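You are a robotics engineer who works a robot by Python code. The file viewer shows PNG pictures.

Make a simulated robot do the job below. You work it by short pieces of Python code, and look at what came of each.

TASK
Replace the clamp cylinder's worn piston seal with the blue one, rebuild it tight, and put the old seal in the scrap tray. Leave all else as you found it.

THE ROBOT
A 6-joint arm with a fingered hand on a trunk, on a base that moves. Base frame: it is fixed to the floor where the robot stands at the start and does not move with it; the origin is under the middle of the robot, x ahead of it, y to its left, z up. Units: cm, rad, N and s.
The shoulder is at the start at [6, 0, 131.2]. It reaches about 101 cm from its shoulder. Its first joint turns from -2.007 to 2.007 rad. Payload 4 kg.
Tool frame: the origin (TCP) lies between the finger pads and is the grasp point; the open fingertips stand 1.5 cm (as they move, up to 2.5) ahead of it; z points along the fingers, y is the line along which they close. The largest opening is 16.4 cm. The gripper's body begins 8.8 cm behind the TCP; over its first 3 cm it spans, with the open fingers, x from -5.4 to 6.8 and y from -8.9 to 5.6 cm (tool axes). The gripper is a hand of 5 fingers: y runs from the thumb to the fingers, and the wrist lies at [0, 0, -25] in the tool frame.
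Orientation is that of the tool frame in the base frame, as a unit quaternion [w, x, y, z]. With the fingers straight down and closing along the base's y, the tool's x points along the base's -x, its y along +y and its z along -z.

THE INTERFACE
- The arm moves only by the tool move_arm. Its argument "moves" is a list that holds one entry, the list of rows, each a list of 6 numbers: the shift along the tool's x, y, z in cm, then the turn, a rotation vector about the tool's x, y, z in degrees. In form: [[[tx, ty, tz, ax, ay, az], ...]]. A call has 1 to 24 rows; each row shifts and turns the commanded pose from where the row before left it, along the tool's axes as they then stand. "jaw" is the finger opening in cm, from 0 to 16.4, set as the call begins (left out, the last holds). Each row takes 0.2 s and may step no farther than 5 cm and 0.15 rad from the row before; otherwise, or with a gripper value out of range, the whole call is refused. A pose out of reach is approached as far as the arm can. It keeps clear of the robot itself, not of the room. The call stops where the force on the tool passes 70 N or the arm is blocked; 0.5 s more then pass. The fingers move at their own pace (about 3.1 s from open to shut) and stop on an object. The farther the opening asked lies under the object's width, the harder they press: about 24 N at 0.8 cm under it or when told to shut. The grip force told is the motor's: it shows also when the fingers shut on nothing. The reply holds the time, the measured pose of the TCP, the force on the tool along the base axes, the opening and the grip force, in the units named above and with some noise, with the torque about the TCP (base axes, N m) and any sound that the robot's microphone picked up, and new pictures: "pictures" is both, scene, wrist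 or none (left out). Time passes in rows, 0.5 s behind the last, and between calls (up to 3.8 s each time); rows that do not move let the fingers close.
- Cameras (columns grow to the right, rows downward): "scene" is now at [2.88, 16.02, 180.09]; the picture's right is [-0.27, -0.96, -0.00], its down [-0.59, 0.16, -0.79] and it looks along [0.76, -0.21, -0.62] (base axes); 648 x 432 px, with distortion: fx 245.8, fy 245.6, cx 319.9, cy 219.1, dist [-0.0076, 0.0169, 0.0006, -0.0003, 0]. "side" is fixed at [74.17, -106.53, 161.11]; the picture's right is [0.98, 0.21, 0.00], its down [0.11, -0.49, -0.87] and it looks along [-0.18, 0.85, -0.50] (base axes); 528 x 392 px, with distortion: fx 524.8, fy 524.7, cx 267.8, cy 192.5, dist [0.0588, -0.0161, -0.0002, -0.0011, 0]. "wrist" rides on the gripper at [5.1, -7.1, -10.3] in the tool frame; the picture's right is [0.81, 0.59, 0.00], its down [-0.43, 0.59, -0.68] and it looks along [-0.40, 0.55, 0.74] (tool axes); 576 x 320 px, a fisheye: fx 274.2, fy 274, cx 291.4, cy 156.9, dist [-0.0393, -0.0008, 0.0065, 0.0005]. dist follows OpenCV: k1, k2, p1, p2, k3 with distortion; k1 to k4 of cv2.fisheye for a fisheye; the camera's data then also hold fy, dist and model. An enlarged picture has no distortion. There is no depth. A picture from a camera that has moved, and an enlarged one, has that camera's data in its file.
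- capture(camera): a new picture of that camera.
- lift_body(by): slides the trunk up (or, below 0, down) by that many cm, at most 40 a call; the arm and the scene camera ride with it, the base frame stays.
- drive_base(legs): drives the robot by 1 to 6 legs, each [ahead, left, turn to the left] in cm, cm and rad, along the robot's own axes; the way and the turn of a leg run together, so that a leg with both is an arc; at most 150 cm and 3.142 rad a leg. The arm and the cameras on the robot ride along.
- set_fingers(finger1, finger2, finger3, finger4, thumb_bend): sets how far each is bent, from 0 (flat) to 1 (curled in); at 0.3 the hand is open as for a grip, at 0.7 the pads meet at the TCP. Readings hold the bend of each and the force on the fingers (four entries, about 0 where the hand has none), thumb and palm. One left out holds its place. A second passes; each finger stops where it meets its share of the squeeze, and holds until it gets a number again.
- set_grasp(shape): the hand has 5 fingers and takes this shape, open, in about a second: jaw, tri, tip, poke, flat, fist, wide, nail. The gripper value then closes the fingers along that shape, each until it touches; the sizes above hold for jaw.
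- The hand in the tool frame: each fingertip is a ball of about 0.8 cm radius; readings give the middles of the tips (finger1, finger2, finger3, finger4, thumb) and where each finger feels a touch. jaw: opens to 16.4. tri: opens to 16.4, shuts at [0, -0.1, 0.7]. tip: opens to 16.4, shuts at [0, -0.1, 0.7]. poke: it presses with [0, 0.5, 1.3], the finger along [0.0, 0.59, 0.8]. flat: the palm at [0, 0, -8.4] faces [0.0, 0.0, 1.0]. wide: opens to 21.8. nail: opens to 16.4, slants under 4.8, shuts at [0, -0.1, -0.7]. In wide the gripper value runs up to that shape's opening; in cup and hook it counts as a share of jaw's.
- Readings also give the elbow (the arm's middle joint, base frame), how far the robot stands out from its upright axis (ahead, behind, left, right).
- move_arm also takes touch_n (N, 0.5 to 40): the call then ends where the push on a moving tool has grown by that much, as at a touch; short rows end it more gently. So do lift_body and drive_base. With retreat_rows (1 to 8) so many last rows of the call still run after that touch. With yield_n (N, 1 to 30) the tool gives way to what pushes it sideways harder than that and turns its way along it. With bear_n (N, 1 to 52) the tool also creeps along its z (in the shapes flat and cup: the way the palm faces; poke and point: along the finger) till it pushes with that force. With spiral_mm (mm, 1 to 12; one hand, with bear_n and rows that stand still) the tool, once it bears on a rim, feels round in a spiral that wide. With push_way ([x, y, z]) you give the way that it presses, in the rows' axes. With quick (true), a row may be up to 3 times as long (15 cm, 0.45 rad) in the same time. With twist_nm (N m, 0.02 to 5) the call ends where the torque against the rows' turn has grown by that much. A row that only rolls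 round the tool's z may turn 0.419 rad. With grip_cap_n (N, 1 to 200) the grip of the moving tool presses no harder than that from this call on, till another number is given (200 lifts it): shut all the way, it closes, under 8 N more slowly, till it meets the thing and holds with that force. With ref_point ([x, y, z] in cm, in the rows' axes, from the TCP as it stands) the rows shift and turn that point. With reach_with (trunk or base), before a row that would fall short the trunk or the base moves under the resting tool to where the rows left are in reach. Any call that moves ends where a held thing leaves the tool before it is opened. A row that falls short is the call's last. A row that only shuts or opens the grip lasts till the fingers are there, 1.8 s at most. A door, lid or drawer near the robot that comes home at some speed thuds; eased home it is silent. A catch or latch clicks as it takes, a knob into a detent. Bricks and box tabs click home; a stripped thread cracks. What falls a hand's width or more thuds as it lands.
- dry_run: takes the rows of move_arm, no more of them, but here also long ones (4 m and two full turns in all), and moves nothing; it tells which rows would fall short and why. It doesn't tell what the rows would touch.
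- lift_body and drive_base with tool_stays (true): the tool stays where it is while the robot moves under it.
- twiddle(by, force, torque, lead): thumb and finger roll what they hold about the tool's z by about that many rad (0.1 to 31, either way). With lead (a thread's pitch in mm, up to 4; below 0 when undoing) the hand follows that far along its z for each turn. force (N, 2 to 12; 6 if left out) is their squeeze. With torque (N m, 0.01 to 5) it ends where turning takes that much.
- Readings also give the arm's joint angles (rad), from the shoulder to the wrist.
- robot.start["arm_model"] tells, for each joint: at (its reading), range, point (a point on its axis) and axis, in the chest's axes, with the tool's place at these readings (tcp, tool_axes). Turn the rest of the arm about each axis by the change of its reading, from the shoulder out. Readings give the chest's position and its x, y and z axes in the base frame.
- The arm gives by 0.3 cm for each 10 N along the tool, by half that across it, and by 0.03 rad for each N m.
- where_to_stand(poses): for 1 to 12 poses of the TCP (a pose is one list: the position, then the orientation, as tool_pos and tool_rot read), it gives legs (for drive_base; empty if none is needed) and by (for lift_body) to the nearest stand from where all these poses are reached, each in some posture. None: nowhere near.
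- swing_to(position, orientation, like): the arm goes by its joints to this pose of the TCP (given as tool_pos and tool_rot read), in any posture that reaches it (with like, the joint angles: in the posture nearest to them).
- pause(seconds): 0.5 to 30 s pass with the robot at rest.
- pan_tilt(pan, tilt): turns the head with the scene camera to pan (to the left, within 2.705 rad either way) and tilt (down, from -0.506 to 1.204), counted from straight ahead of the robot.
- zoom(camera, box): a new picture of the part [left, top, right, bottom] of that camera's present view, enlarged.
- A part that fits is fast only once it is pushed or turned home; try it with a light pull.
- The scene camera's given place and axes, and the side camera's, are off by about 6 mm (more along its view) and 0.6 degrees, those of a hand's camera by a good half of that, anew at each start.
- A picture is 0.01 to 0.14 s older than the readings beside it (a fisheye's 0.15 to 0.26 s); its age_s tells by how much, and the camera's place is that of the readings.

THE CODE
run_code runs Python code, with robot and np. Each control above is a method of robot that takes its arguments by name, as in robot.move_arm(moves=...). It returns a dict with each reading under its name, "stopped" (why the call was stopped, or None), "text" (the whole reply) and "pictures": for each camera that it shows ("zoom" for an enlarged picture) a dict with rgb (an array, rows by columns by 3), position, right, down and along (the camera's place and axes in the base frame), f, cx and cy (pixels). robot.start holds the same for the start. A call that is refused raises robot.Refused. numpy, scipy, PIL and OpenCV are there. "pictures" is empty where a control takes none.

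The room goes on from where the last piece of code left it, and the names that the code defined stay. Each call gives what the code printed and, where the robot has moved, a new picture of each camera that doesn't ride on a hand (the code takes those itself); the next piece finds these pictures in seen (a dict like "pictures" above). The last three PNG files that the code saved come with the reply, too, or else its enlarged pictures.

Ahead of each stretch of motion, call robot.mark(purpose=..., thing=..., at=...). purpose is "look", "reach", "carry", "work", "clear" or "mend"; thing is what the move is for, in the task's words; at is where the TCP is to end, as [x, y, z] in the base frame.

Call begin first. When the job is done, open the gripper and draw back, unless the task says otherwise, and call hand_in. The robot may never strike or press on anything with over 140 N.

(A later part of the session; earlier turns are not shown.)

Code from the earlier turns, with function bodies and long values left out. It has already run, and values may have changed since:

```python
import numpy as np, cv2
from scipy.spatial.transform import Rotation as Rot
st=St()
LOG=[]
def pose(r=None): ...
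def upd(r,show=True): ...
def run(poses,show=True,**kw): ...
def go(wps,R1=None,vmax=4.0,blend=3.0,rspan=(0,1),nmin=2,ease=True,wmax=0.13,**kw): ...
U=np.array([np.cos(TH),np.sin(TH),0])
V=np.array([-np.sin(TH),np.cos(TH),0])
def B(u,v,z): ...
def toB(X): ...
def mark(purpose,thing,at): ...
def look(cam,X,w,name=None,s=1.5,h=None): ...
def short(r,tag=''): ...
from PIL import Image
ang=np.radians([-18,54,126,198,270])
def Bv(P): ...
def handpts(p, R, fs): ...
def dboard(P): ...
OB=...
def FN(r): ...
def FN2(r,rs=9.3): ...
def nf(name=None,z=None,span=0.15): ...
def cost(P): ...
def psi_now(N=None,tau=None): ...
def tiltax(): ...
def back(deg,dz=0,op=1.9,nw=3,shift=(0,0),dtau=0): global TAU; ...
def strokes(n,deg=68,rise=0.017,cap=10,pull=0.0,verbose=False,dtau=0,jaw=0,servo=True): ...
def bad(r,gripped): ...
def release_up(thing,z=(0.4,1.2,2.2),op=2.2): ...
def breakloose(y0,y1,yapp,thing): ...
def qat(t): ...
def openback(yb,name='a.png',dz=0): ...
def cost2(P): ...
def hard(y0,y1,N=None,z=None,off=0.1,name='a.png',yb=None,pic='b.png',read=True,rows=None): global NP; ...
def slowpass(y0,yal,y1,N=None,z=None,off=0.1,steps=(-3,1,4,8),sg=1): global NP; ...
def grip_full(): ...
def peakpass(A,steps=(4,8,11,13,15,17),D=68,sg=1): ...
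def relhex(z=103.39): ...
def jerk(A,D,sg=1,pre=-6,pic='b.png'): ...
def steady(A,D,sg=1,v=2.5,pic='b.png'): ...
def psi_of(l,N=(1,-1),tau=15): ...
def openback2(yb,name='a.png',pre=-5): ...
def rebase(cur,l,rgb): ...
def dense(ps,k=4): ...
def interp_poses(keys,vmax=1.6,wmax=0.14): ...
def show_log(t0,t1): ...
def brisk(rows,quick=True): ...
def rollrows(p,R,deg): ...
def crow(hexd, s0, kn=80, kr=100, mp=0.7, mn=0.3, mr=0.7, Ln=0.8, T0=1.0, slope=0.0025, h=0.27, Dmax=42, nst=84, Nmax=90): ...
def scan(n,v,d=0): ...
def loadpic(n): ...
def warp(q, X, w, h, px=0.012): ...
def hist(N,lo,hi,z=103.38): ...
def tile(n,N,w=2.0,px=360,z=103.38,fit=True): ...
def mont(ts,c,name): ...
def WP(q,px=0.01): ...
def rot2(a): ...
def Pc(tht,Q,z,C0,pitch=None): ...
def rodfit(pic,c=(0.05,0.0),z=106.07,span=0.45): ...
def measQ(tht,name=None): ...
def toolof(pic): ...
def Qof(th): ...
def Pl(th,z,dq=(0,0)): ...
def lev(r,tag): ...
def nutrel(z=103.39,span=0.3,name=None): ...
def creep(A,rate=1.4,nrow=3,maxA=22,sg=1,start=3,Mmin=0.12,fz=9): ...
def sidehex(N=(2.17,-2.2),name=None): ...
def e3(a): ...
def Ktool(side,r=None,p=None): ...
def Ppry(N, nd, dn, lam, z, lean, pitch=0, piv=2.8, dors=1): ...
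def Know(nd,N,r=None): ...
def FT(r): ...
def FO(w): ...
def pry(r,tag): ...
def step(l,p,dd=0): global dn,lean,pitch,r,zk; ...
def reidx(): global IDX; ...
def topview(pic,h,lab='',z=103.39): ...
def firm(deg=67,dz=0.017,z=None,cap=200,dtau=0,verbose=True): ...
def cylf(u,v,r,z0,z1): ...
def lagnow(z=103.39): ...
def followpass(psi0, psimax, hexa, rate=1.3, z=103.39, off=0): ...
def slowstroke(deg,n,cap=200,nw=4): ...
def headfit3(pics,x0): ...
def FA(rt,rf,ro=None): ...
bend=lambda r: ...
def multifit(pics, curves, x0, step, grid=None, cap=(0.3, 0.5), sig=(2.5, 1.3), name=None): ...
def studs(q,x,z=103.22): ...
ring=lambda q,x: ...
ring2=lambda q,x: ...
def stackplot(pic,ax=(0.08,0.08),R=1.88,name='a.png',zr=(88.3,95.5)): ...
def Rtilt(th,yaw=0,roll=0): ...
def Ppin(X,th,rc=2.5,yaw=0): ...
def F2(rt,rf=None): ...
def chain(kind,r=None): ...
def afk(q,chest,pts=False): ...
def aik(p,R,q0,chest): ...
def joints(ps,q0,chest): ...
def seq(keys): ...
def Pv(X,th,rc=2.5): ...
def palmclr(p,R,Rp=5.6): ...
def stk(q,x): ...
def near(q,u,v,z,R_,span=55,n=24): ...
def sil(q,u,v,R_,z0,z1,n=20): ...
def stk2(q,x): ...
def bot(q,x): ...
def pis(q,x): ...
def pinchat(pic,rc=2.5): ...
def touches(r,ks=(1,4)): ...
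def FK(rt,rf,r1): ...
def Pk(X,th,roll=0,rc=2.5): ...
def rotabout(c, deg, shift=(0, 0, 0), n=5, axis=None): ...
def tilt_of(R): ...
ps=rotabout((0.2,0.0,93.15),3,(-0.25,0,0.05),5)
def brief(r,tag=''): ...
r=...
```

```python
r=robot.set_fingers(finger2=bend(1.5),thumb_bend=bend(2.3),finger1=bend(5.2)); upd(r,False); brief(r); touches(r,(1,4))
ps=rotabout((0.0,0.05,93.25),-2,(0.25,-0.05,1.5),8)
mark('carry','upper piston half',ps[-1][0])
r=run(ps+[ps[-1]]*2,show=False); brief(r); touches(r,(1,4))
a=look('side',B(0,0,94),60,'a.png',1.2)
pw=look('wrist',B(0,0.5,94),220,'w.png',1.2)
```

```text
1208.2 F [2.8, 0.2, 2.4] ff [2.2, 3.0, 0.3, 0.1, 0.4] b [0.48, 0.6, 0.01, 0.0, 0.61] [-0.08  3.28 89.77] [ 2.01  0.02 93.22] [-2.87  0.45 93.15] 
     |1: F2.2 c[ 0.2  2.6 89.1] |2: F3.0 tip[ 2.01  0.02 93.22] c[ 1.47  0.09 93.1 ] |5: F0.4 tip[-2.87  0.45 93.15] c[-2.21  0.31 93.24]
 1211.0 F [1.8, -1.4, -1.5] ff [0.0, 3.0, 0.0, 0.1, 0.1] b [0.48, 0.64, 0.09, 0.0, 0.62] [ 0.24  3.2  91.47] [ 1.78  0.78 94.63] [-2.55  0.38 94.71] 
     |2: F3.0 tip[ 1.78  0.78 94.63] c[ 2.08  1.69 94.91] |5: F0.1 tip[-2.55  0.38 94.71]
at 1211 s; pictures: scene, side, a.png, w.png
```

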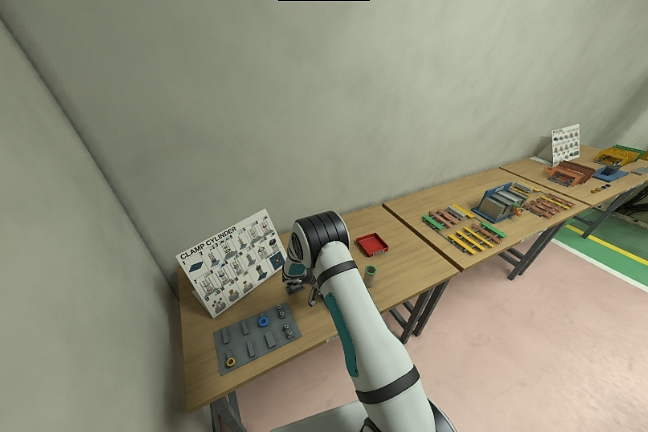

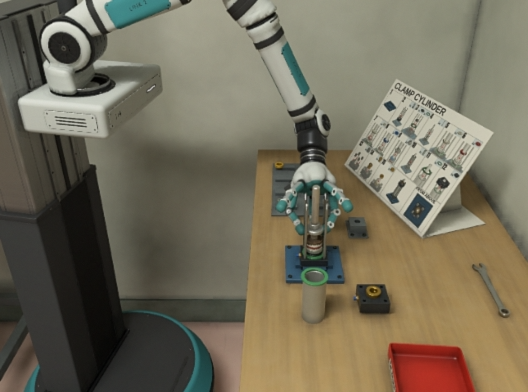

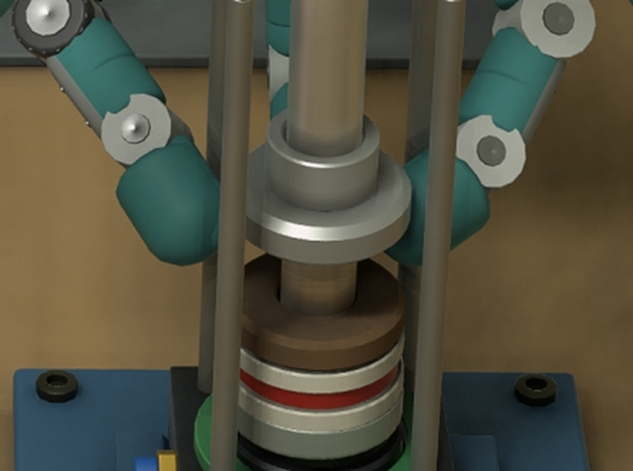

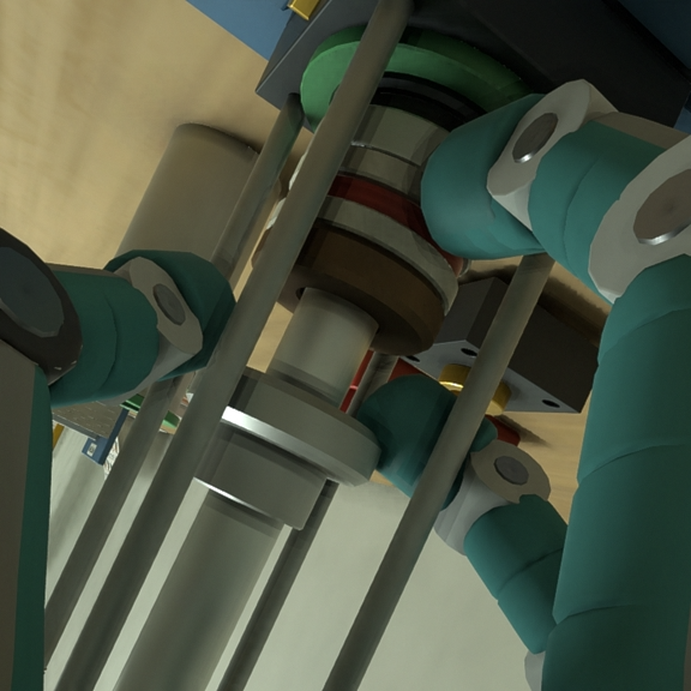

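```python
i1=stackplot(a,ax=(0.0,0.05),name=None,zr=(90.5,98)); i2=stackplot(pw,ax=(0.0,0.05),name=None,zr=(90.5,98))
Image.fromarray(np.hstack([i1,i2])).save('a.png')
for i in (7,8,9,15,16,17,18,19): print(i,LOG[i]['bend'],LOG[i]['fingertips'][1],LOG[i]['fingertips'][4],LOG[i]['finger forces'])
```

```text
7 [0.0, 0.63, 0.2, 0.0, 0.64] [1.32, 1.87, 0.74] [0.11, -2.1, 0.73] [0.0, 0.0, 0.0, 0.1, 1.1, 0.1]
8 [0.0, 0.63, 0.2, 0.0, 0.67] [1.26, 1.74, 0.88] [0.01, -1.29, 0.62] [0.0, 0.4, 0.1, 0.1, 2.8, 0.1]
9 [0.0, 0.63, 0.2, 0.0, 0.68] [1.26, 1.74, 0.88] [0.01, -1.32, 0.71] [0.0, 1.1, 0.0, 0.0, 4.4, 0.0]
15 [0.0, 0.65, 0.2, 0.0, 0.65] [0.87, 1.38, 0.75] [0.05, -1.87, 0.72] [0.0, 3.8, 0.1, 0.0, 1.3, 0.0]
16 [0.0, 0.69, 0.2, 0.0, 0.62] [0.94, 0.65, 0.63] [-0.1, -2.24, 0.48] [0.1, 4.4, 0.0, 0.0, 2.7, 0.1]
17 [0.0, 0.64, 0.2, 0.0, 0.66] [0.9, 1.49, 0.85] [-0.03, -1.36, 0.53] [0.0, 3.3, 0.0, 0.0, 3.3, 0.0]
18 [0.0, 0.64, 0.2, 0.0, 0.66] [1.61, 1.05, 0.78] [-0.03, -1.36, 0.53] [0.0, 4.8, 0.0, 0.0, 5.2, 0.0]
19 [0.0, 0.66, 0.2, 0.0, 0.67] [1.36, 1.08, 0.77] [-0.01, -1.1, 0.49] [0.0, 4.3, 0.0, 0.0, 2.6, 0.0]
at 1211 s; pictures: a.png
```

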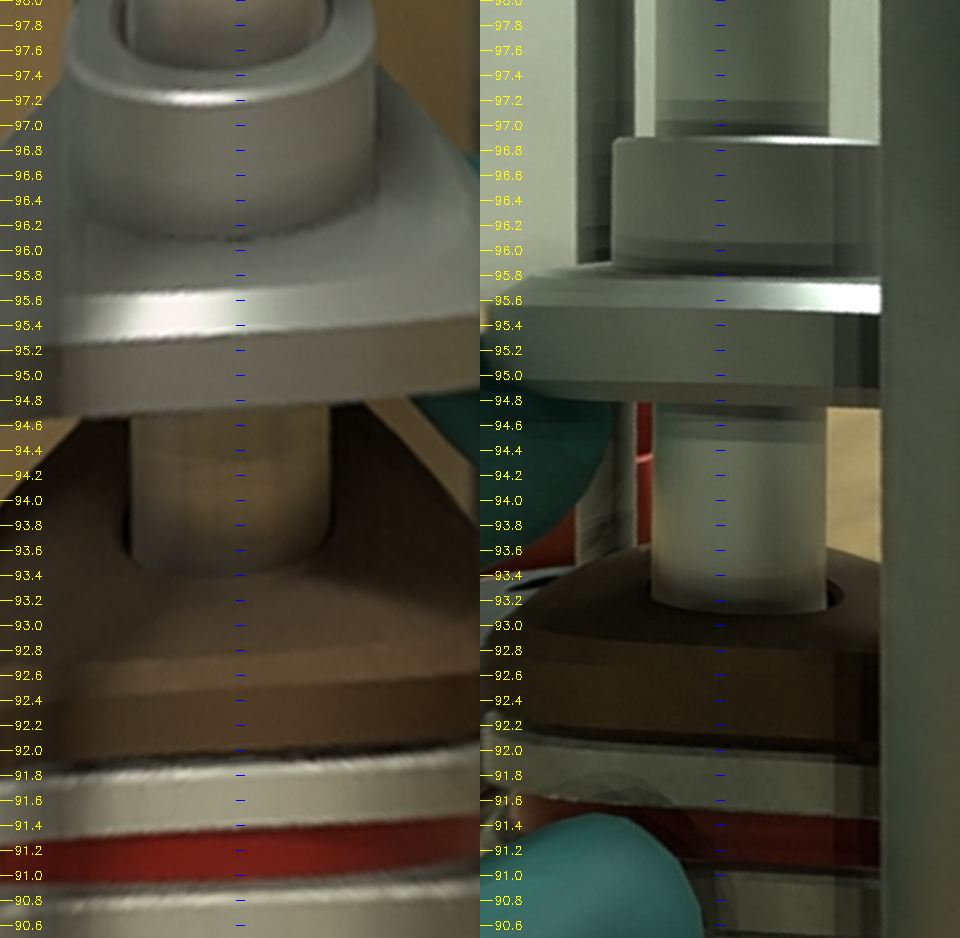

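```python
KX=np.array([-0.2,0.15,93.33]); KTH=49.0; KRO=-3
P=Pk(KX,KTH,KRO); mark('mend','upper piston half',P[0])
r=go([st.cp+np.array([0,0,-1.05])],vmax=0.3,show=False); brief(r); touches(r,(1,4))
r=robot.set_fingers(finger2=bend(3.3),thumb_bend=bend(3.0)); upd(r,False); brief(r)
r=go([P[0]],P[1],vmax=0.3,show=False); brief(r); touches(r,(1,4))
a=look('side',B(0,0,93),60,'a.png',1.2)
pw=look('wrist',B(0,0.5,93),220,'w.png',1.2)
```

```text
1212.6 F [2.6, -1.6, 1.2] ff [0.1, 4.4, 0.2, 0.0, 0.1] b [0.48, 0.67, 0.09, 0.0, 0.62] [ 0.28  2.94 90.38] [ 1.53  0.86 93.98] [-2.55  0.13 93.61] 
     |2: F4.4 tip[ 1.53  0.86 93.98] c[ 2.19  1.74 94.18] |5: F0.1 tip[-2.55  0.13 93.61]
 1214.0 F [0.5, 0.0, -0.1] ff [0.0, 0.0, 0.4, 0.1, 0.0] b [0.48, 0.55, 0.08, 0.0, 0.59] [ 0.16  3.24 90.21] [ 3.72  1.53 93.36] [-3.08  0.7  93.47] 
 1214.9 F [1.0, 1.6, -0.4] ff [0.1, 0.1, 1.7, 0.1, 0.0] b [0.48, 0.57, 0.0, 0.0, 0.59] [ 0.25  3.17 89.9 ] [ 3.27  1.19 93.17] [-3.    0.54 93.1 ] 
     |2: F0.1 tip[ 3.27  1.19 93.17] |3: F1.7 c[  2.4   2.3 103. ] |5: F0.0 tip[-3.    0.54 93.1 ]
at 1215 s; pictures: scene, side, a.png, w.png
```

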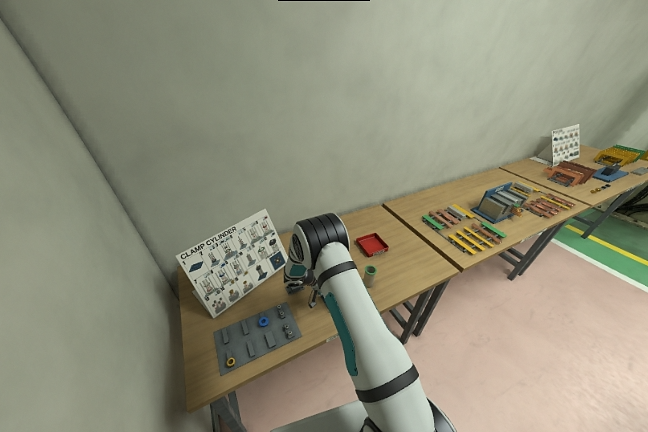

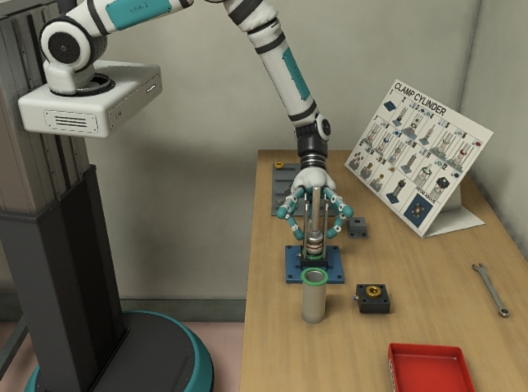

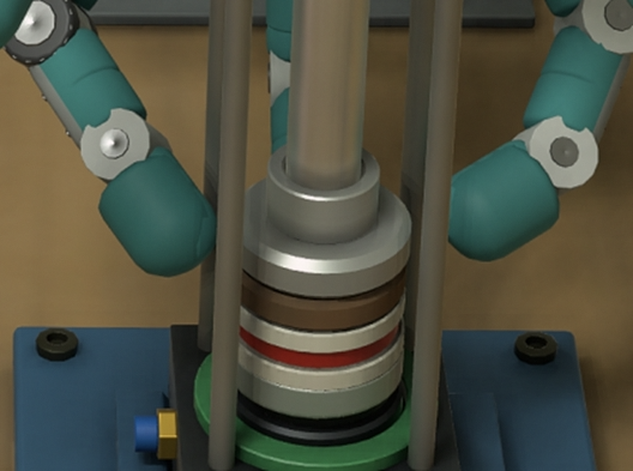

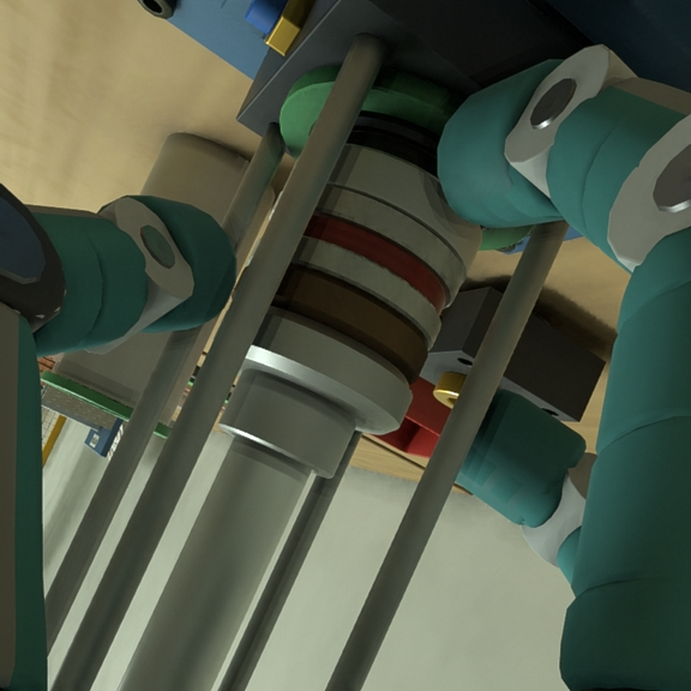

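```python
for r in LOG[-8:]:
    f=np.array(r['fingertips'][1]); er=np.array([np.cos(ang[1]),np.sin(ang[1]),0]); el=np.array([-er[1],er[0],0]); print(r['time_s'],r['bend'][1],round(f@er,2),round(f@el,2),f[2],r['finger forces'][1])
r=robot.pause(seconds=0.5); upd(r,False); brief(r); print(r['fingertips'][1])
```

```text
1204.5 0.6 2.38 0.04 1.14 5.9
1205.0 0.61 2.29 0.1 1.07 7.2
1205.9 0.58 2.86 0.27 1.3 8.2
1208.2 0.6 2.48 -0.01 1.06 3.0
1211.0 0.64 2.17 -0.71 0.54 3.0
1212.6 0.67 1.89 -0.66 0.0 4.4
1214.0 0.55 4.24 -0.63 0.0 0.0
1214.9 0.57 3.66 -0.53 0.02 0.1
 1215.4 F [0.3, 1.1, 0.2] ff [0.0, 0.0, 1.7, 0.0, 0.1] b [0.48, 0.57, 0.0, 0.0, 0.59] [ 0.22  3.16 89.9 ] [ 3.24  1.19 93.17] [-3.02  0.54 93.1 ] 
[2.58, 2.65, 0.02]
at 1215 s; pictures: scene, side
```

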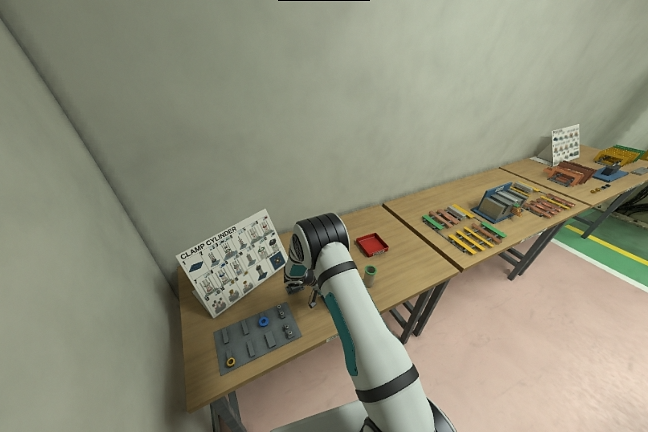

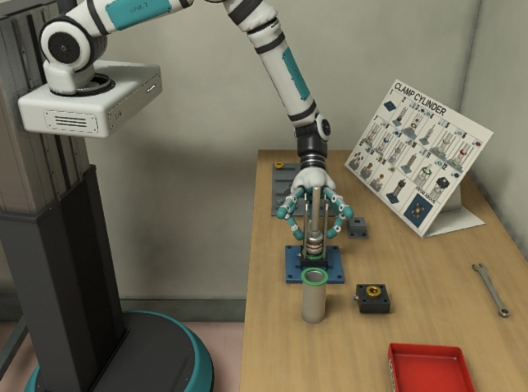

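```python
def fpost(r,ks=(0,1,4)):
    s=''
    for k in ks:
        f=np.array(r['fingertips'][k]); er=np.array([np.cos(ang[k]),np.sin(ang[k]),0]); el=np.array([-er[1],er[0],0]); s+=f" |{k+1} b{r['bend'][k]} r{f@er:.2f} l{f@el:.2f} z{f[2]:.2f} F{r['finger forces'][k]}"
    print('   ',s)
r=robot.set_fingers(finger2=bend(5.5)); upd(r,False); brief(r); fpost(r)
```

```text
1216.7 F [0.9, 0.8, -1.1] ff [0.0, 0.1, 1.3, 0.0, 0.0] b [0.48, 0.47, 0.0, 0.0, 0.59] [ 0.25  3.15 89.88] [ 5.26  0.56 92.74] [-3.    0.52 93.07] 
     |1 b0.48 r5.23 l0.10 z0.67 F0.0 |2 b0.47 r5.57 l0.07 z0.74 F0.1 |5 b0.59 r3.06 l-0.02 z0.57 F0.0
at 1217 s; pictures: scene, side
```

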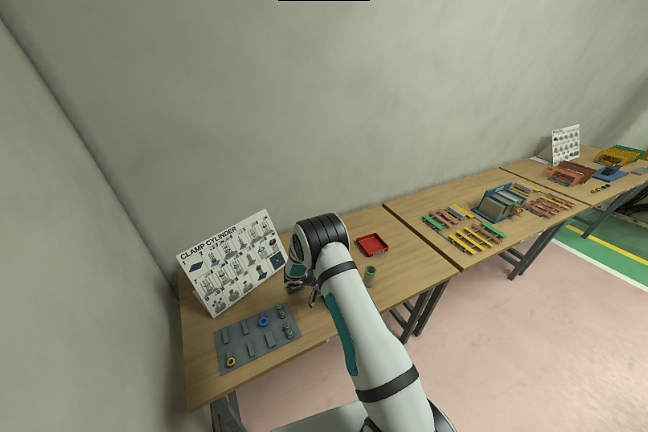

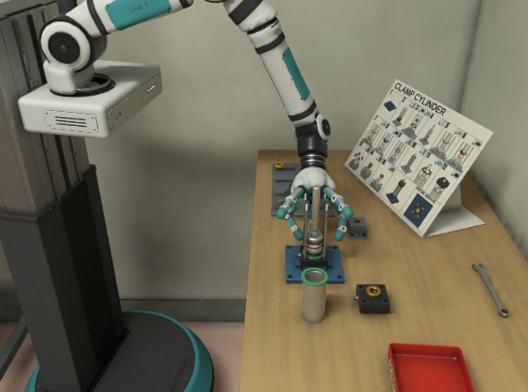

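```python
mark('reach','upper piston half',st.cp)
r=robot.set_fingers(finger2=bend(1.65),thumb_bend=bend(2.3)); upd(r,False); brief(r); fpost(r)
r=robot.pause(seconds=0.6); upd(r,False); brief(r); fpost(r); touches(r)
a=look('side',B(0,0,93),60,'a.png',1.2)
pw=look('wrist',B(0,0.5,93),220,'w.png',1.2)
```

```text
1218.0 F [1.3, 0.7, -0.6] ff [0.2, 0.9, 1.7, 0.0, 2.2] b [0.48, 0.58, 0.0, 0.0, 0.61] [ 0.22  3.24 89.96] [ 2.74  0.1  93.07] [-2.11  0.63 93.58] 
     |1 b0.48 r5.23 l0.10 z0.67 F0.2 |2 b0.58 r3.00 l-0.03 z1.01 F0.9 |5 b0.61 r2.11 l0.02 z0.28 F2.2
 1218.9 F [2.2, 1.0, -0.3] ff [0.0, 4.0, 0.8, 0.0, 3.3] b [0.48, 0.62, 0.0, 0.0, 0.63] [ 0.2   3.3  89.99] [ 2.07  0.13 93.42] [-2.53  0.42 93.27] 
     |1 b0.48 r5.23 l0.10 z0.67 F0.0 |2 b0.62 r2.31 l0.05 z0.81 F4.0 |5 b0.63 r2.51 l-0.05 z0.69 F3.3
     |2: F4.0 tip[ 2.07  0.13 93.42] c[ 1.7   0.01 93.57] |3: F0.8 c[  2.4   2.4 103.1] |5: F3.3 tip[-2.53  0.42 93.27] c[-2.07  0.35 93.15]
at 1219 s; pictures: scene, side, a.png, w.png
```

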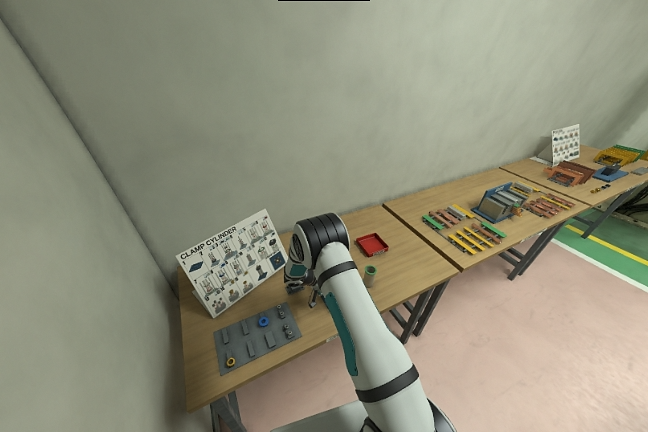

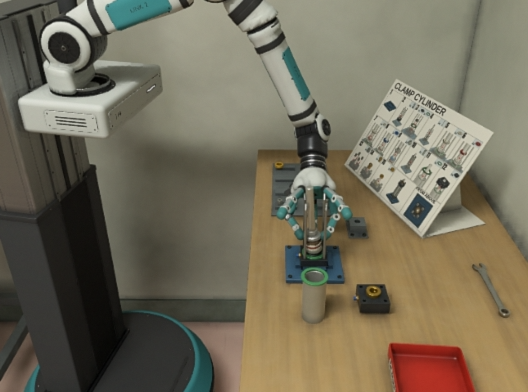

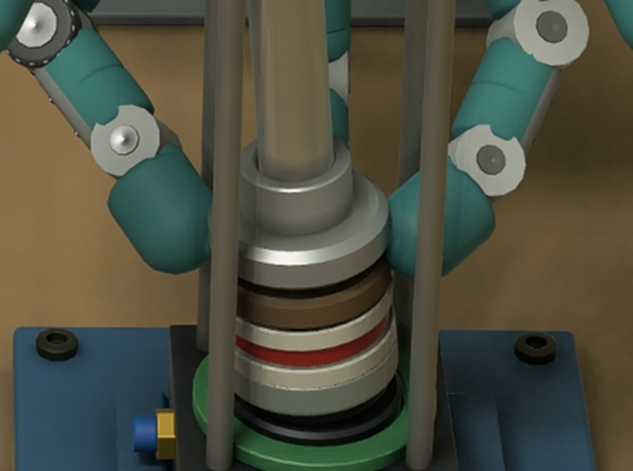

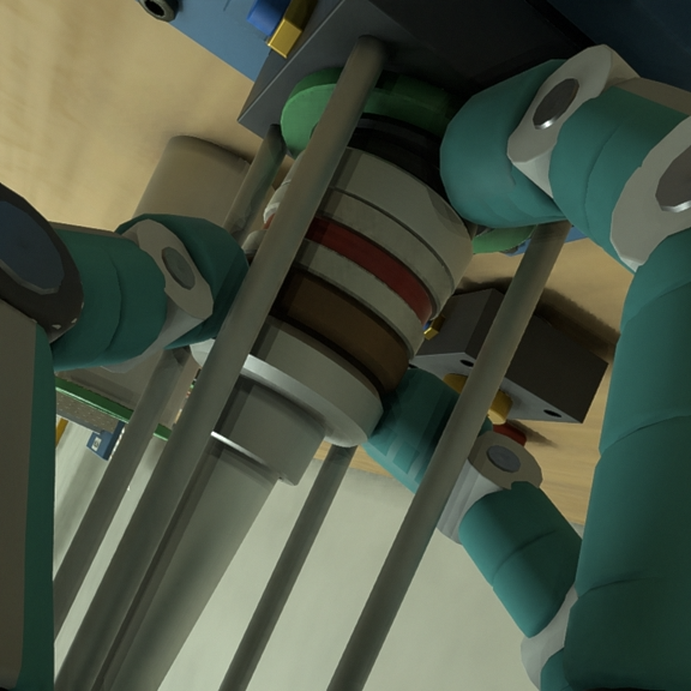

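```python
for i in range(4):
    r=robot.pause(seconds=0.5); upd(r,False); brief(r); fpost(r,(1,4))
a=look('side',B(0,0,93),60,'a.png',1.2)
```

```text
1219.8 F [0.3, 2.7, 0.5] ff [0.0, 4.7, 0.7, 0.0, 3.9] b [0.48, 0.63, 0.04, 0.0, 0.62] [ 0.28  3.19 89.9 ] [ 2.05  0.07 93.4 ] [-2.14  0.45 93.26] 
     |2 b0.63 r2.20 l0.04 z0.74 F4.7 |5 b0.62 r2.23 l0.09 z0.55 F3.9
 1220.3 F [0.9, 1.7, -0.5] ff [0.1, 4.6, 1.3, 0.0, 4.0] b [0.48, 0.63, 0.08, 0.0, 0.62] [ 0.29  3.19 89.91] [ 2.04  0.03 93.36] [-2.15  0.44 93.26] 
     |2 b0.63 r2.21 l0.02 z0.79 F4.6 |5 b0.62 r2.23 l0.09 z0.55 F4.0
 1220.8 F [0.1, 2.4, 2.7] ff [0.1, 0.0, 1.3, 0.0, 1.0] b [0.48, 0.63, 0.03, 0.0, 0.62] [ 0.28  3.28 90.01] [ 2.01  0.15 93.58] [-2.14  0.53 93.37] 
     |2 b0.63 r2.15 l0.08 z0.70 F0.0 |5 b0.62 r2.23 l0.09 z0.55 F1.0
 1221.3 F [0.1, 1.9, 1.6] ff [0.0, 4.6, 0.4, 0.1, 4.1] b [0.48, 0.64, 0.0, 0.0, 0.62] [ 0.28  3.27 89.99] [ 1.82  0.09 93.63] [-2.01  0.48 93.5 ] 
     |2 b0.64 r1.97 l0.12 z0.68 F4.6 |5 b0.62 r2.04 l0.01 z0.47 F4.1
at 1221 s; pictures: scene, side, a.png
```

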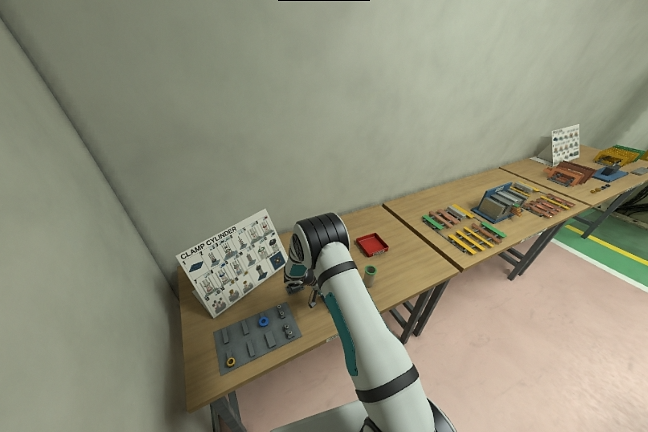

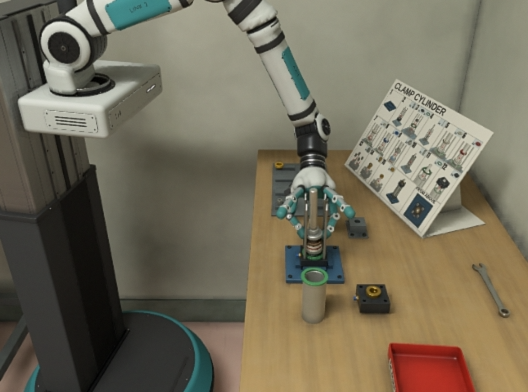

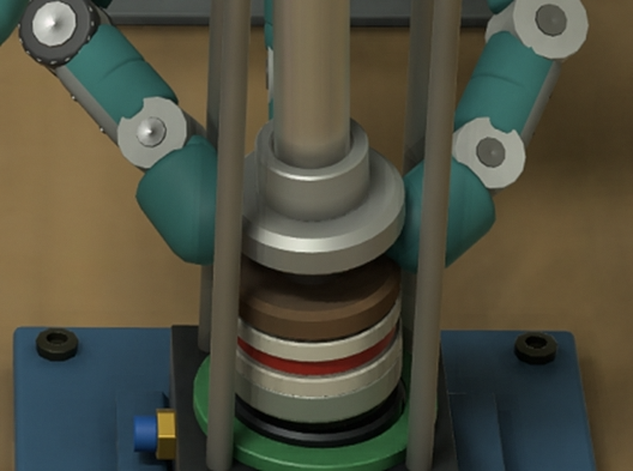

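```python
fs=FK(2.0,2.0,5.25)
for z in [93.6,94.5,95.5,96.5,97.5,98.5,99.5]:
    row=''
    for th in [50,45,40,35,30,25,20,15,10,5,0]:
        p,R=Pk((0,0,z),th,0,2.0); P,rad,lab=handpts(p,R,fs)
        d=min((OB[n](P)-rad).min() for n in ['tie+1+1','tie-1+1','tie+1-1','tie-1-1']); d2=palmclr(p,R).min()
        row+=f' {th}:{d:5.2f}/{d2:5.2f}'
    print(z,row)
```

```text
93.6  50: 0.26/ 1.37 45:-0.02/ 0.90 40:-0.16/ 0.10 35:-0.01/-0.36 30:-0.23/-1.09 25:-0.65/-1.96 20:-0.74/-2.45 15:-0.72/-2.51 10:-0.79/-2.54 5:-0.51/-2.55 0:-0.52/-2.48
94.5  50: 0.30/ 1.95 45: 0.33/ 1.31 40: 0.37/ 0.47 35: 0.42/-0.30 30: 0.32/-0.96 25: 0.22/-1.76 20: 0.04/-2.07 15: 0.12/-2.30 10: 0.11/-2.45 5: 0.33/-2.50 0: 0.38/-2.47
95.5  50: 0.30/ 2.22 45: 0.33/ 1.54 40: 0.37/ 0.84 35: 0.42/ 0.34 30: 0.47/-0.49 25: 0.54/-0.85 20: 0.60/-1.13 15: 0.67/-1.34 10: 0.75/-1.46 5: 0.83/-1.51 0: 0.91/-1.47
96.5  50: 0.30/ 2.73 45: 0.33/ 2.11 40: 0.37/ 1.60 35: 0.42/ 0.76 30: 0.47/ 0.37 25: 0.54/ 0.05 20: 0.60/-0.19 15: 0.67/-0.37 10: 0.75/-0.48 5: 0.83/-0.51 0: 0.91/-0.47
97.5  50: 0.30/ 3.32 45: 0.33/ 2.82 40: 0.37/ 2.16 35: 0.42/ 1.58 30: 0.47/ 1.24 25: 0.54/ 0.96 20: 0.60/ 0.75 15: 0.67/ 0.59 10: 0.75/ 0.51 5: 0.83/ 0.49 0: 0.91/ 0.53
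98.5  50: 0.30/ 3.96 45: 0.33/ 3.12 40: 0.37/ 2.74 35: 0.42/ 2.39 30: 0.47/ 2.10 25: 0.54/ 1.87 20: 0.60/ 1.69 15: 0.67/ 1.56 10: 0.75/ 1.49 5: 0.83/ 1.48 0: 0.91/ 1.53
99.5  50: 0.30/ 4.20 45: 0.33/ 3.83 40: 0.37/ 3.50 35: 0.42/ 3.21 30: 0.47/ 2.97 25: 0.54/ 2.77 20: 0.60/ 2.63 15: 0.67/ 2.53 10: 0.75/ 2.48 5: 0.83/ 2.48 0: 0.91/ 2.53
at 1221 s; pictures: none, as the robot has not moved
```

```python
def rodpath(keys,rc=2.0,step=0.35,dth=3.0):
    # keys: rows of (u,v,z,tilt,roll), smooth interpolation
    K=np.array(keys,float); out=[]
    for a,b in zip(K[:-1],K[1:]):
        n=int(np.ceil(max(np.linalg.norm(b[:3]-a[:3])/step,abs(b[3]-a[3])/dth,1)))
        for i in range(1,n+1):
            k=a+(b-a)*i/n; out.append(Pk(k[:3],k[3],k[4],rc))
    return out
ps=rodpath([(-0.2,0.05,93.45,49,-3),(0.0,-0.12,94.5,45,-1),(0.0,-0.12,95.5,39,0),(0,-0.12,96.5,30,0)])
mark('carry','upper piston half',ps[-1][0])
r=robot.set_fingers(finger2=bend(1.85),thumb_bend=bend(2.05)); upd(r,False); brief(r); fpost(r,(1,4))
r=run(ps,show=False); brief(r); fpost(r,(1,4)); touches(r)
a=look('side',B(0,0,96),70,'a.png',1.2)
pw=look('wrist',B(0,0.5,96),220,'w.png',1.2)
```

```text
1222.4 F [1.7, 1.0, 1.8] ff [0.1, 2.8, 0.6, 0.0, 1.9] b [0.48, 0.63, 0.0, 0.0, 0.63] [ 0.27  3.18 90.06] [ 1.9   0.24 93.49] [-2.23  0.31 93.42] 
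     |2 b0.63 r2.13 l-0.16 z0.64 F2.8 |5 b0.63 r2.26 l-0.01 z0.63 F1.9
 1223.5 F [1.0, 0.4, 0.2] ff [0.1, 0.3, 0.4, 0.0, 0.0] b [0.48, 0.65, 0.08, 0.0, 0.63] [ 0.06  3.16 90.57] [ 1.58 -0.04 94.09] [-2.31  0.05 93.77] stopped in row 4: the held thing left the tool; the commanded pose is now the measured one
     |2 b0.65 r1.85 l0.04 z0.62 F0.3 |5 b0.63 r2.24 l0.01 z0.78 F0.0
     |2: F0.3 tip[ 1.58 -0.04 94.09] |5: F0.0 tip[-2.31  0.05 93.77]
at 1226 s; pictures: scene, side, a.png, w.png
```

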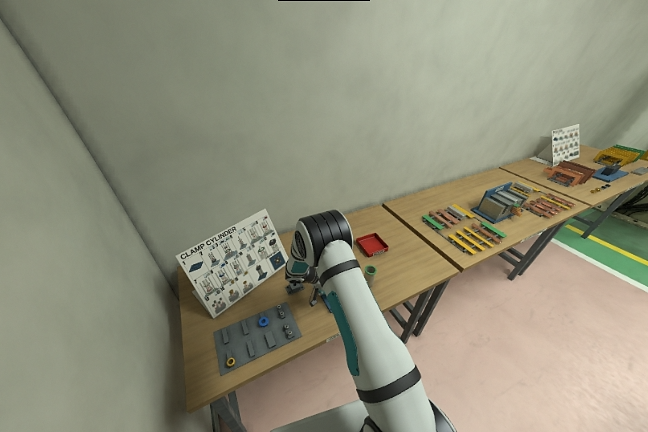

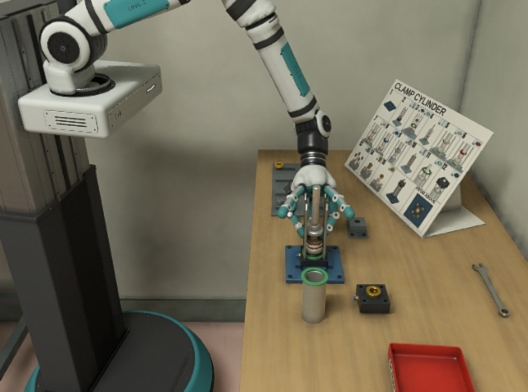

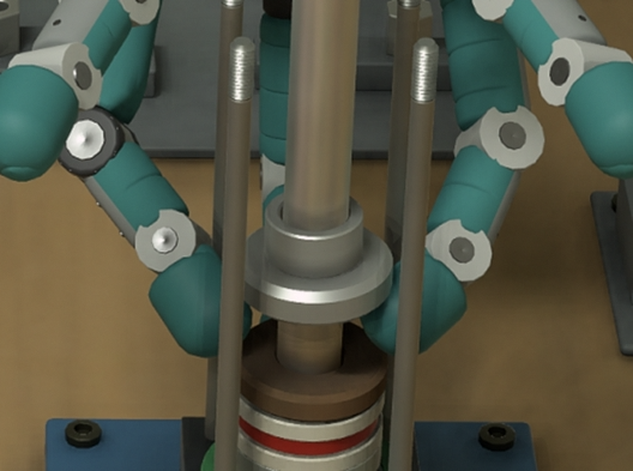

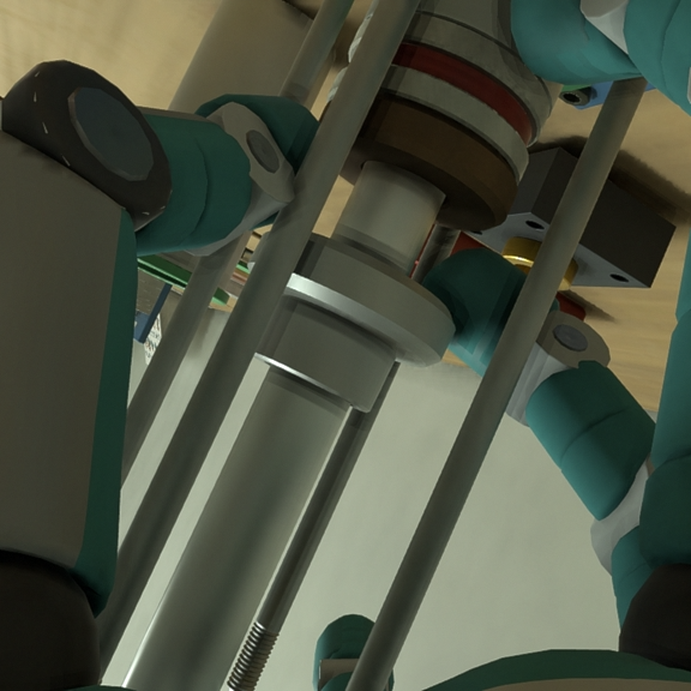

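```python
def curX(rc=2.0):
    d=rc*np.cos(np.radians(72)); return toB(st.cp+st.cR@np.array([d*np.cos(ang[0]),d*np.sin(ang[0]),0.7]))
p,R=pose(st.r); print(curX(),tilt_of(st.cR),tilt_of(R), np.degrees(np.linalg.norm(Rot.from_matrix(R@st.cR.T).as_rotvec())))
st.cR=R
X0=curX()
ps=rodpath([(*X0,tilt_of(R),-1.5),(0.2,-0.08,94.6,44.5,0),(0.2,-0.08,95.5,39,0),(0.2,-0.08,96.5,30,0)])
mark('carry','upper piston half',ps[-1][0])
r=run(ps,show=False); brief(r); fpost(r,(1,4)); touches(r)
a=look('side',B(0,0,96),70,'a.png',1.2)
pw=look('wrist',B(0,0.5,96),220,'w.png',1.2)
```

```text
[-0.21   0.279 93.945] 29.999999999999993 47.08236691926406 17.17687519595094
 1226.8 F [0.9, 0.1, 0.8] ff [0.0, 0.3, 0.5, 0.1, 0.3] b [0.48, 0.63, 0.0, 0.0, 0.63] [ 0.07  3.2  90.52] [ 1.67  0.05 93.84] [-2.23  0.19 93.88] stopped in row 2: the held thing left the tool; the commanded pose is now the measured one
     |2 b0.63 r1.97 l-0.11 z0.72 F0.3 |5 b0.63 r2.16 l-0.01 z0.59 F0.3
     |2: F0.3 tip[ 1.67  0.05 93.84] |3: F0.5 c[  2.2   2.3 103.2] |5: F0.3 tip[-2.23  0.19 93.88]
at 1227 s; pictures: scene, side, a.png, w.png
```

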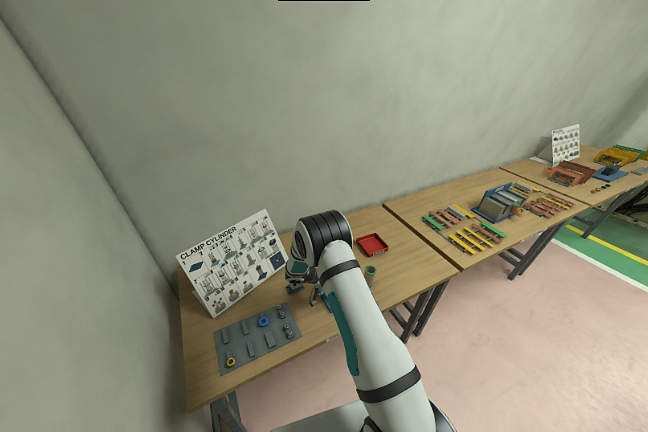

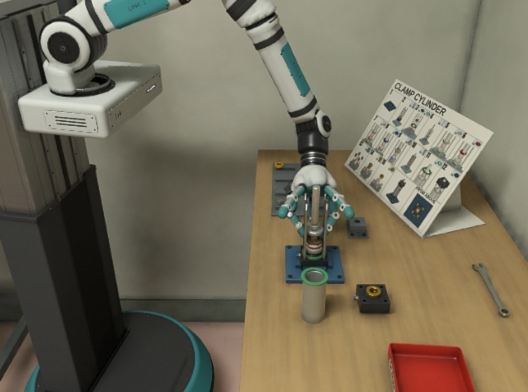

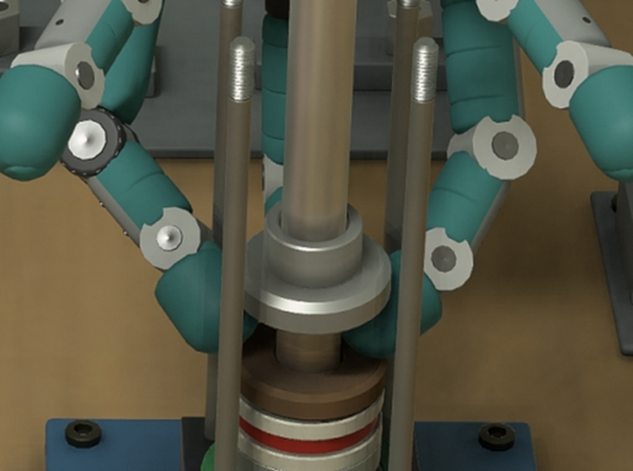

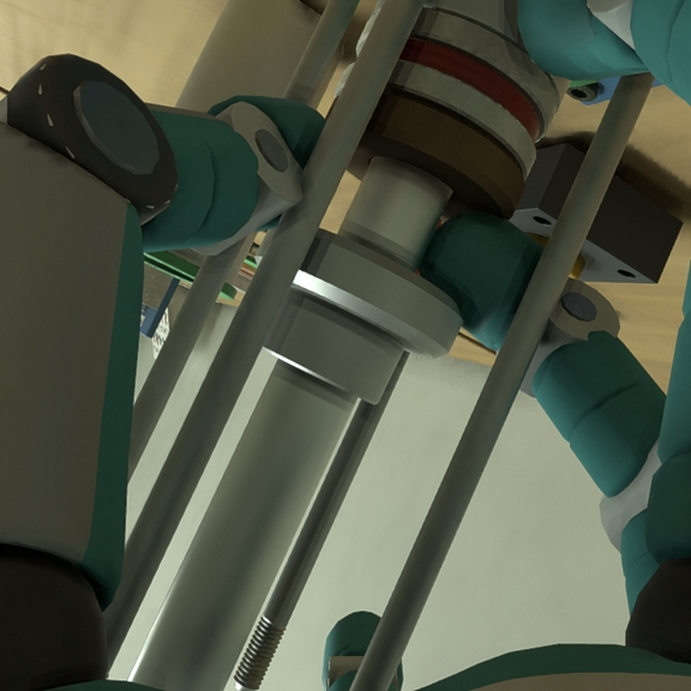

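```python
for i in range(2):
    r=robot.pause(seconds=0.5); upd(r,False); brief(r); fpost(r,(1,4))
print(r['text'])
a=look('side',B(0,0,95),60,'a.png',1.2)
```

```text
1227.6 F [0.4, -0.6, 0.1] ff [0.0, 0.2, 0.4, 0.0, 0.1] b [0.48, 0.61, 0.05, 0.0, 0.63] [ 0.04  3.18 90.53] [ 2.46 -0.49 94.24] [-2.4   0.19 93.82] 
     |2 b0.61 r2.58 l0.74 z0.84 F0.2 |5 b0.63 r2.31 l0.00 z0.63 F0.1
 1228.4 F [1.7, -0.4, -0.3] ff [0.0, 2.6, 0.3, 0.0, 0.7] b [0.48, 0.67, 0.09, 0.0, 0.63] [ 0.16  3.02 90.5 ] [ 1.36  0.25 93.91] [-2.   -0.03 94.01] 
     |2 b0.67 r1.65 l-0.41 z0.38 F2.6 |5 b0.63 r1.98 l-0.09 z0.52 F0.7
time_s: 1228.4
tool_pos: [63.12, -9.95, 94.79]
tool_rot: [0.348, 0.694, 0.599, -0.196]
force: [1.7, -0.4, -0.3]
mean force: [1.39, -0.49, -0.26]
moment: [-0.02, 0.01, -0.02]
grip_width: 3.55
grasp_force: 1.7
shape: fingers
bend: [0.48, 0.67, 0.09, 0.0, 0.63]
finger forces: [0.0, 2.6, 0.3, 0.0, 0.7, 0.0]
fingertips: [[5.01, -1.52, 0.67], [1.3, 1.09, 0.38], [-6.54, 9.53, -1.0], [-11.2, -3.59, -1.13], [-0.09, -1.98, 0.52]]
touch: [-, [1.73, 1.21, -0.35], -, -, [0.4, -2.63, -1.4]]
joint angles: [-0.15, 1.021, 0.0, 1.653, -1.211, 0.897, 1.304]
elbow: [37.86, 4.65, 146.41]
trunk travel left (down, up): [-84.0, 15.0]
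robot x, y, heading: [0.07, 0.11, 0.001]
stands out: [72.1, 30.8, 30.8, 30.8]
chest position: [0.22, 0.03, 131.13]
chest axes: [[1.0, -0.0001, -0.0023], [0.0001, 1.0, -0.001], [0.0023, 0.001, 1.0]]
head pan, tilt: [-0.271, 0.661]
at 1229 s; pictures: scene, side, a.png
```

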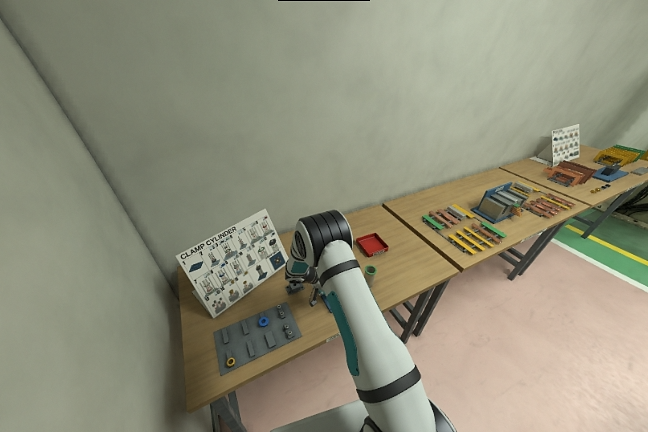

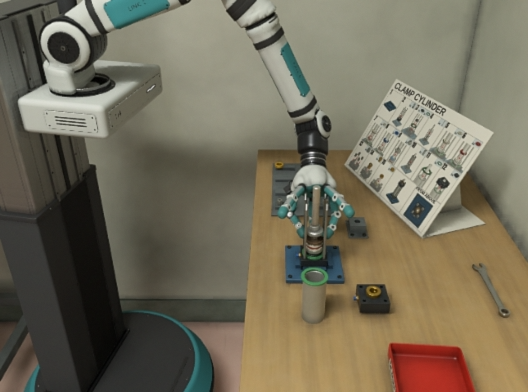

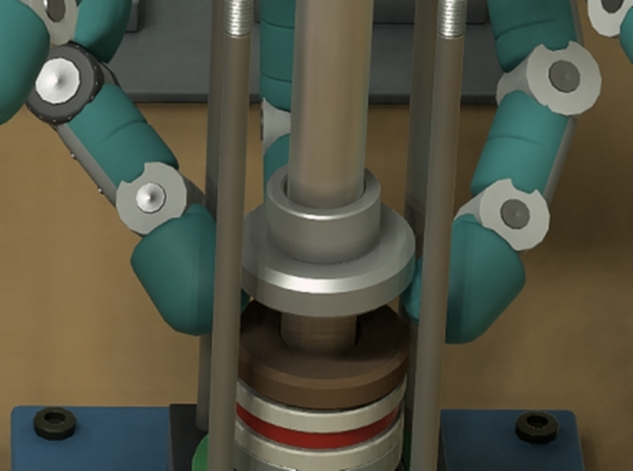

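```python
def runc(ps,tries=6,**kw):
    # like run, but picks the path up again after a 'left the tool' stop
    import re
    i0=0
    for t in range(tries):
        r=run(ps[i0:],show=False,**kw)
        if not r['stopped']: return r
        st.cp,st.cR=pose(r); brief(r,'  stop')
        if 'left the tool' not in r['stopped']: return r
        d=[np.linalg.norm(p-st.cp)+8*np.linalg.norm(Rot.from_matrix(R@st.cR.T).as_rotvec()) for p,R in ps]; i0=min(int(np.argmin(d))+1,len(ps)-1)
    return r
st.cp,st.cR=pose(st.r); X0=curX(); print(X0,tilt_of(st.cR))
ps=rodpath([(*X0,tilt_of(st.cR),-1.5),(0.2,-0.15,94.4,44.5,0),(0.15,-0.12,95.5,38,0),(0.12,-0.1,96.5,29,0)],step=0.45)
mark('carry','upper piston half',ps[-1][0])
r=runc(ps); brief(r); fpost(r,(1,4)); touches(r)
a=look('side',B(0,0,96),70,'a.png',1.2)
pw=look('wrist',B(0,0.5,96),220,'w.png',1.2)
```

```text
[-0.086 -0.142 93.861] 47.08236691926406
  stop 1230.2 F [-1.5, -0.8, -0.6] ff [0.1, 0.0, 0.0, 0.0, 1.3] b [0.48, 0.63, 0.0, 0.0, 0.64] [ 0.27  3.49 90.88] [ 2.33 -0.06 94.36] [-2.    0.24 93.96] stopped in row 3: the held thing left the tool; the commanded pose is now the measured one
  stop 1231.3 F [0.0, -0.2, -0.9] ff [0.0, 0.1, 0.0, 0.1, 0.3] b [0.48, 0.64, 0.0, 0.0, 0.64] [ 0.21  3.   91.36] [ 1.98 -0.24 94.71] [-2.04 -0.3  94.41] stopped in row 3: the held thing left the tool; the commanded pose is now the measured one
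 1233.3 F [-1.2, -0.4, 0.2] ff [0.2, 0.5, 0.0, 0.0, 0.1] b [0.48, 0.64, 0.0, 0.0, 0.62] [ 0.25  4.01 94.26] [ 2.12 -0.07 96.53] [-2.32  0.03 96.31] 
     |2 b0.64 r2.02 l0.07 z0.66 F0.5 |5 b0.62 r2.61 l-0.03 z0.80 F0.1
     |2: F0.5 tip[ 2.12 -0.07 96.53] c[ 1.73  0.11 97.1 ] |5: F0.1 tip[-2.32  0.03 96.31]
at 1233 s; pictures: scene, side, a.png, w.png
```

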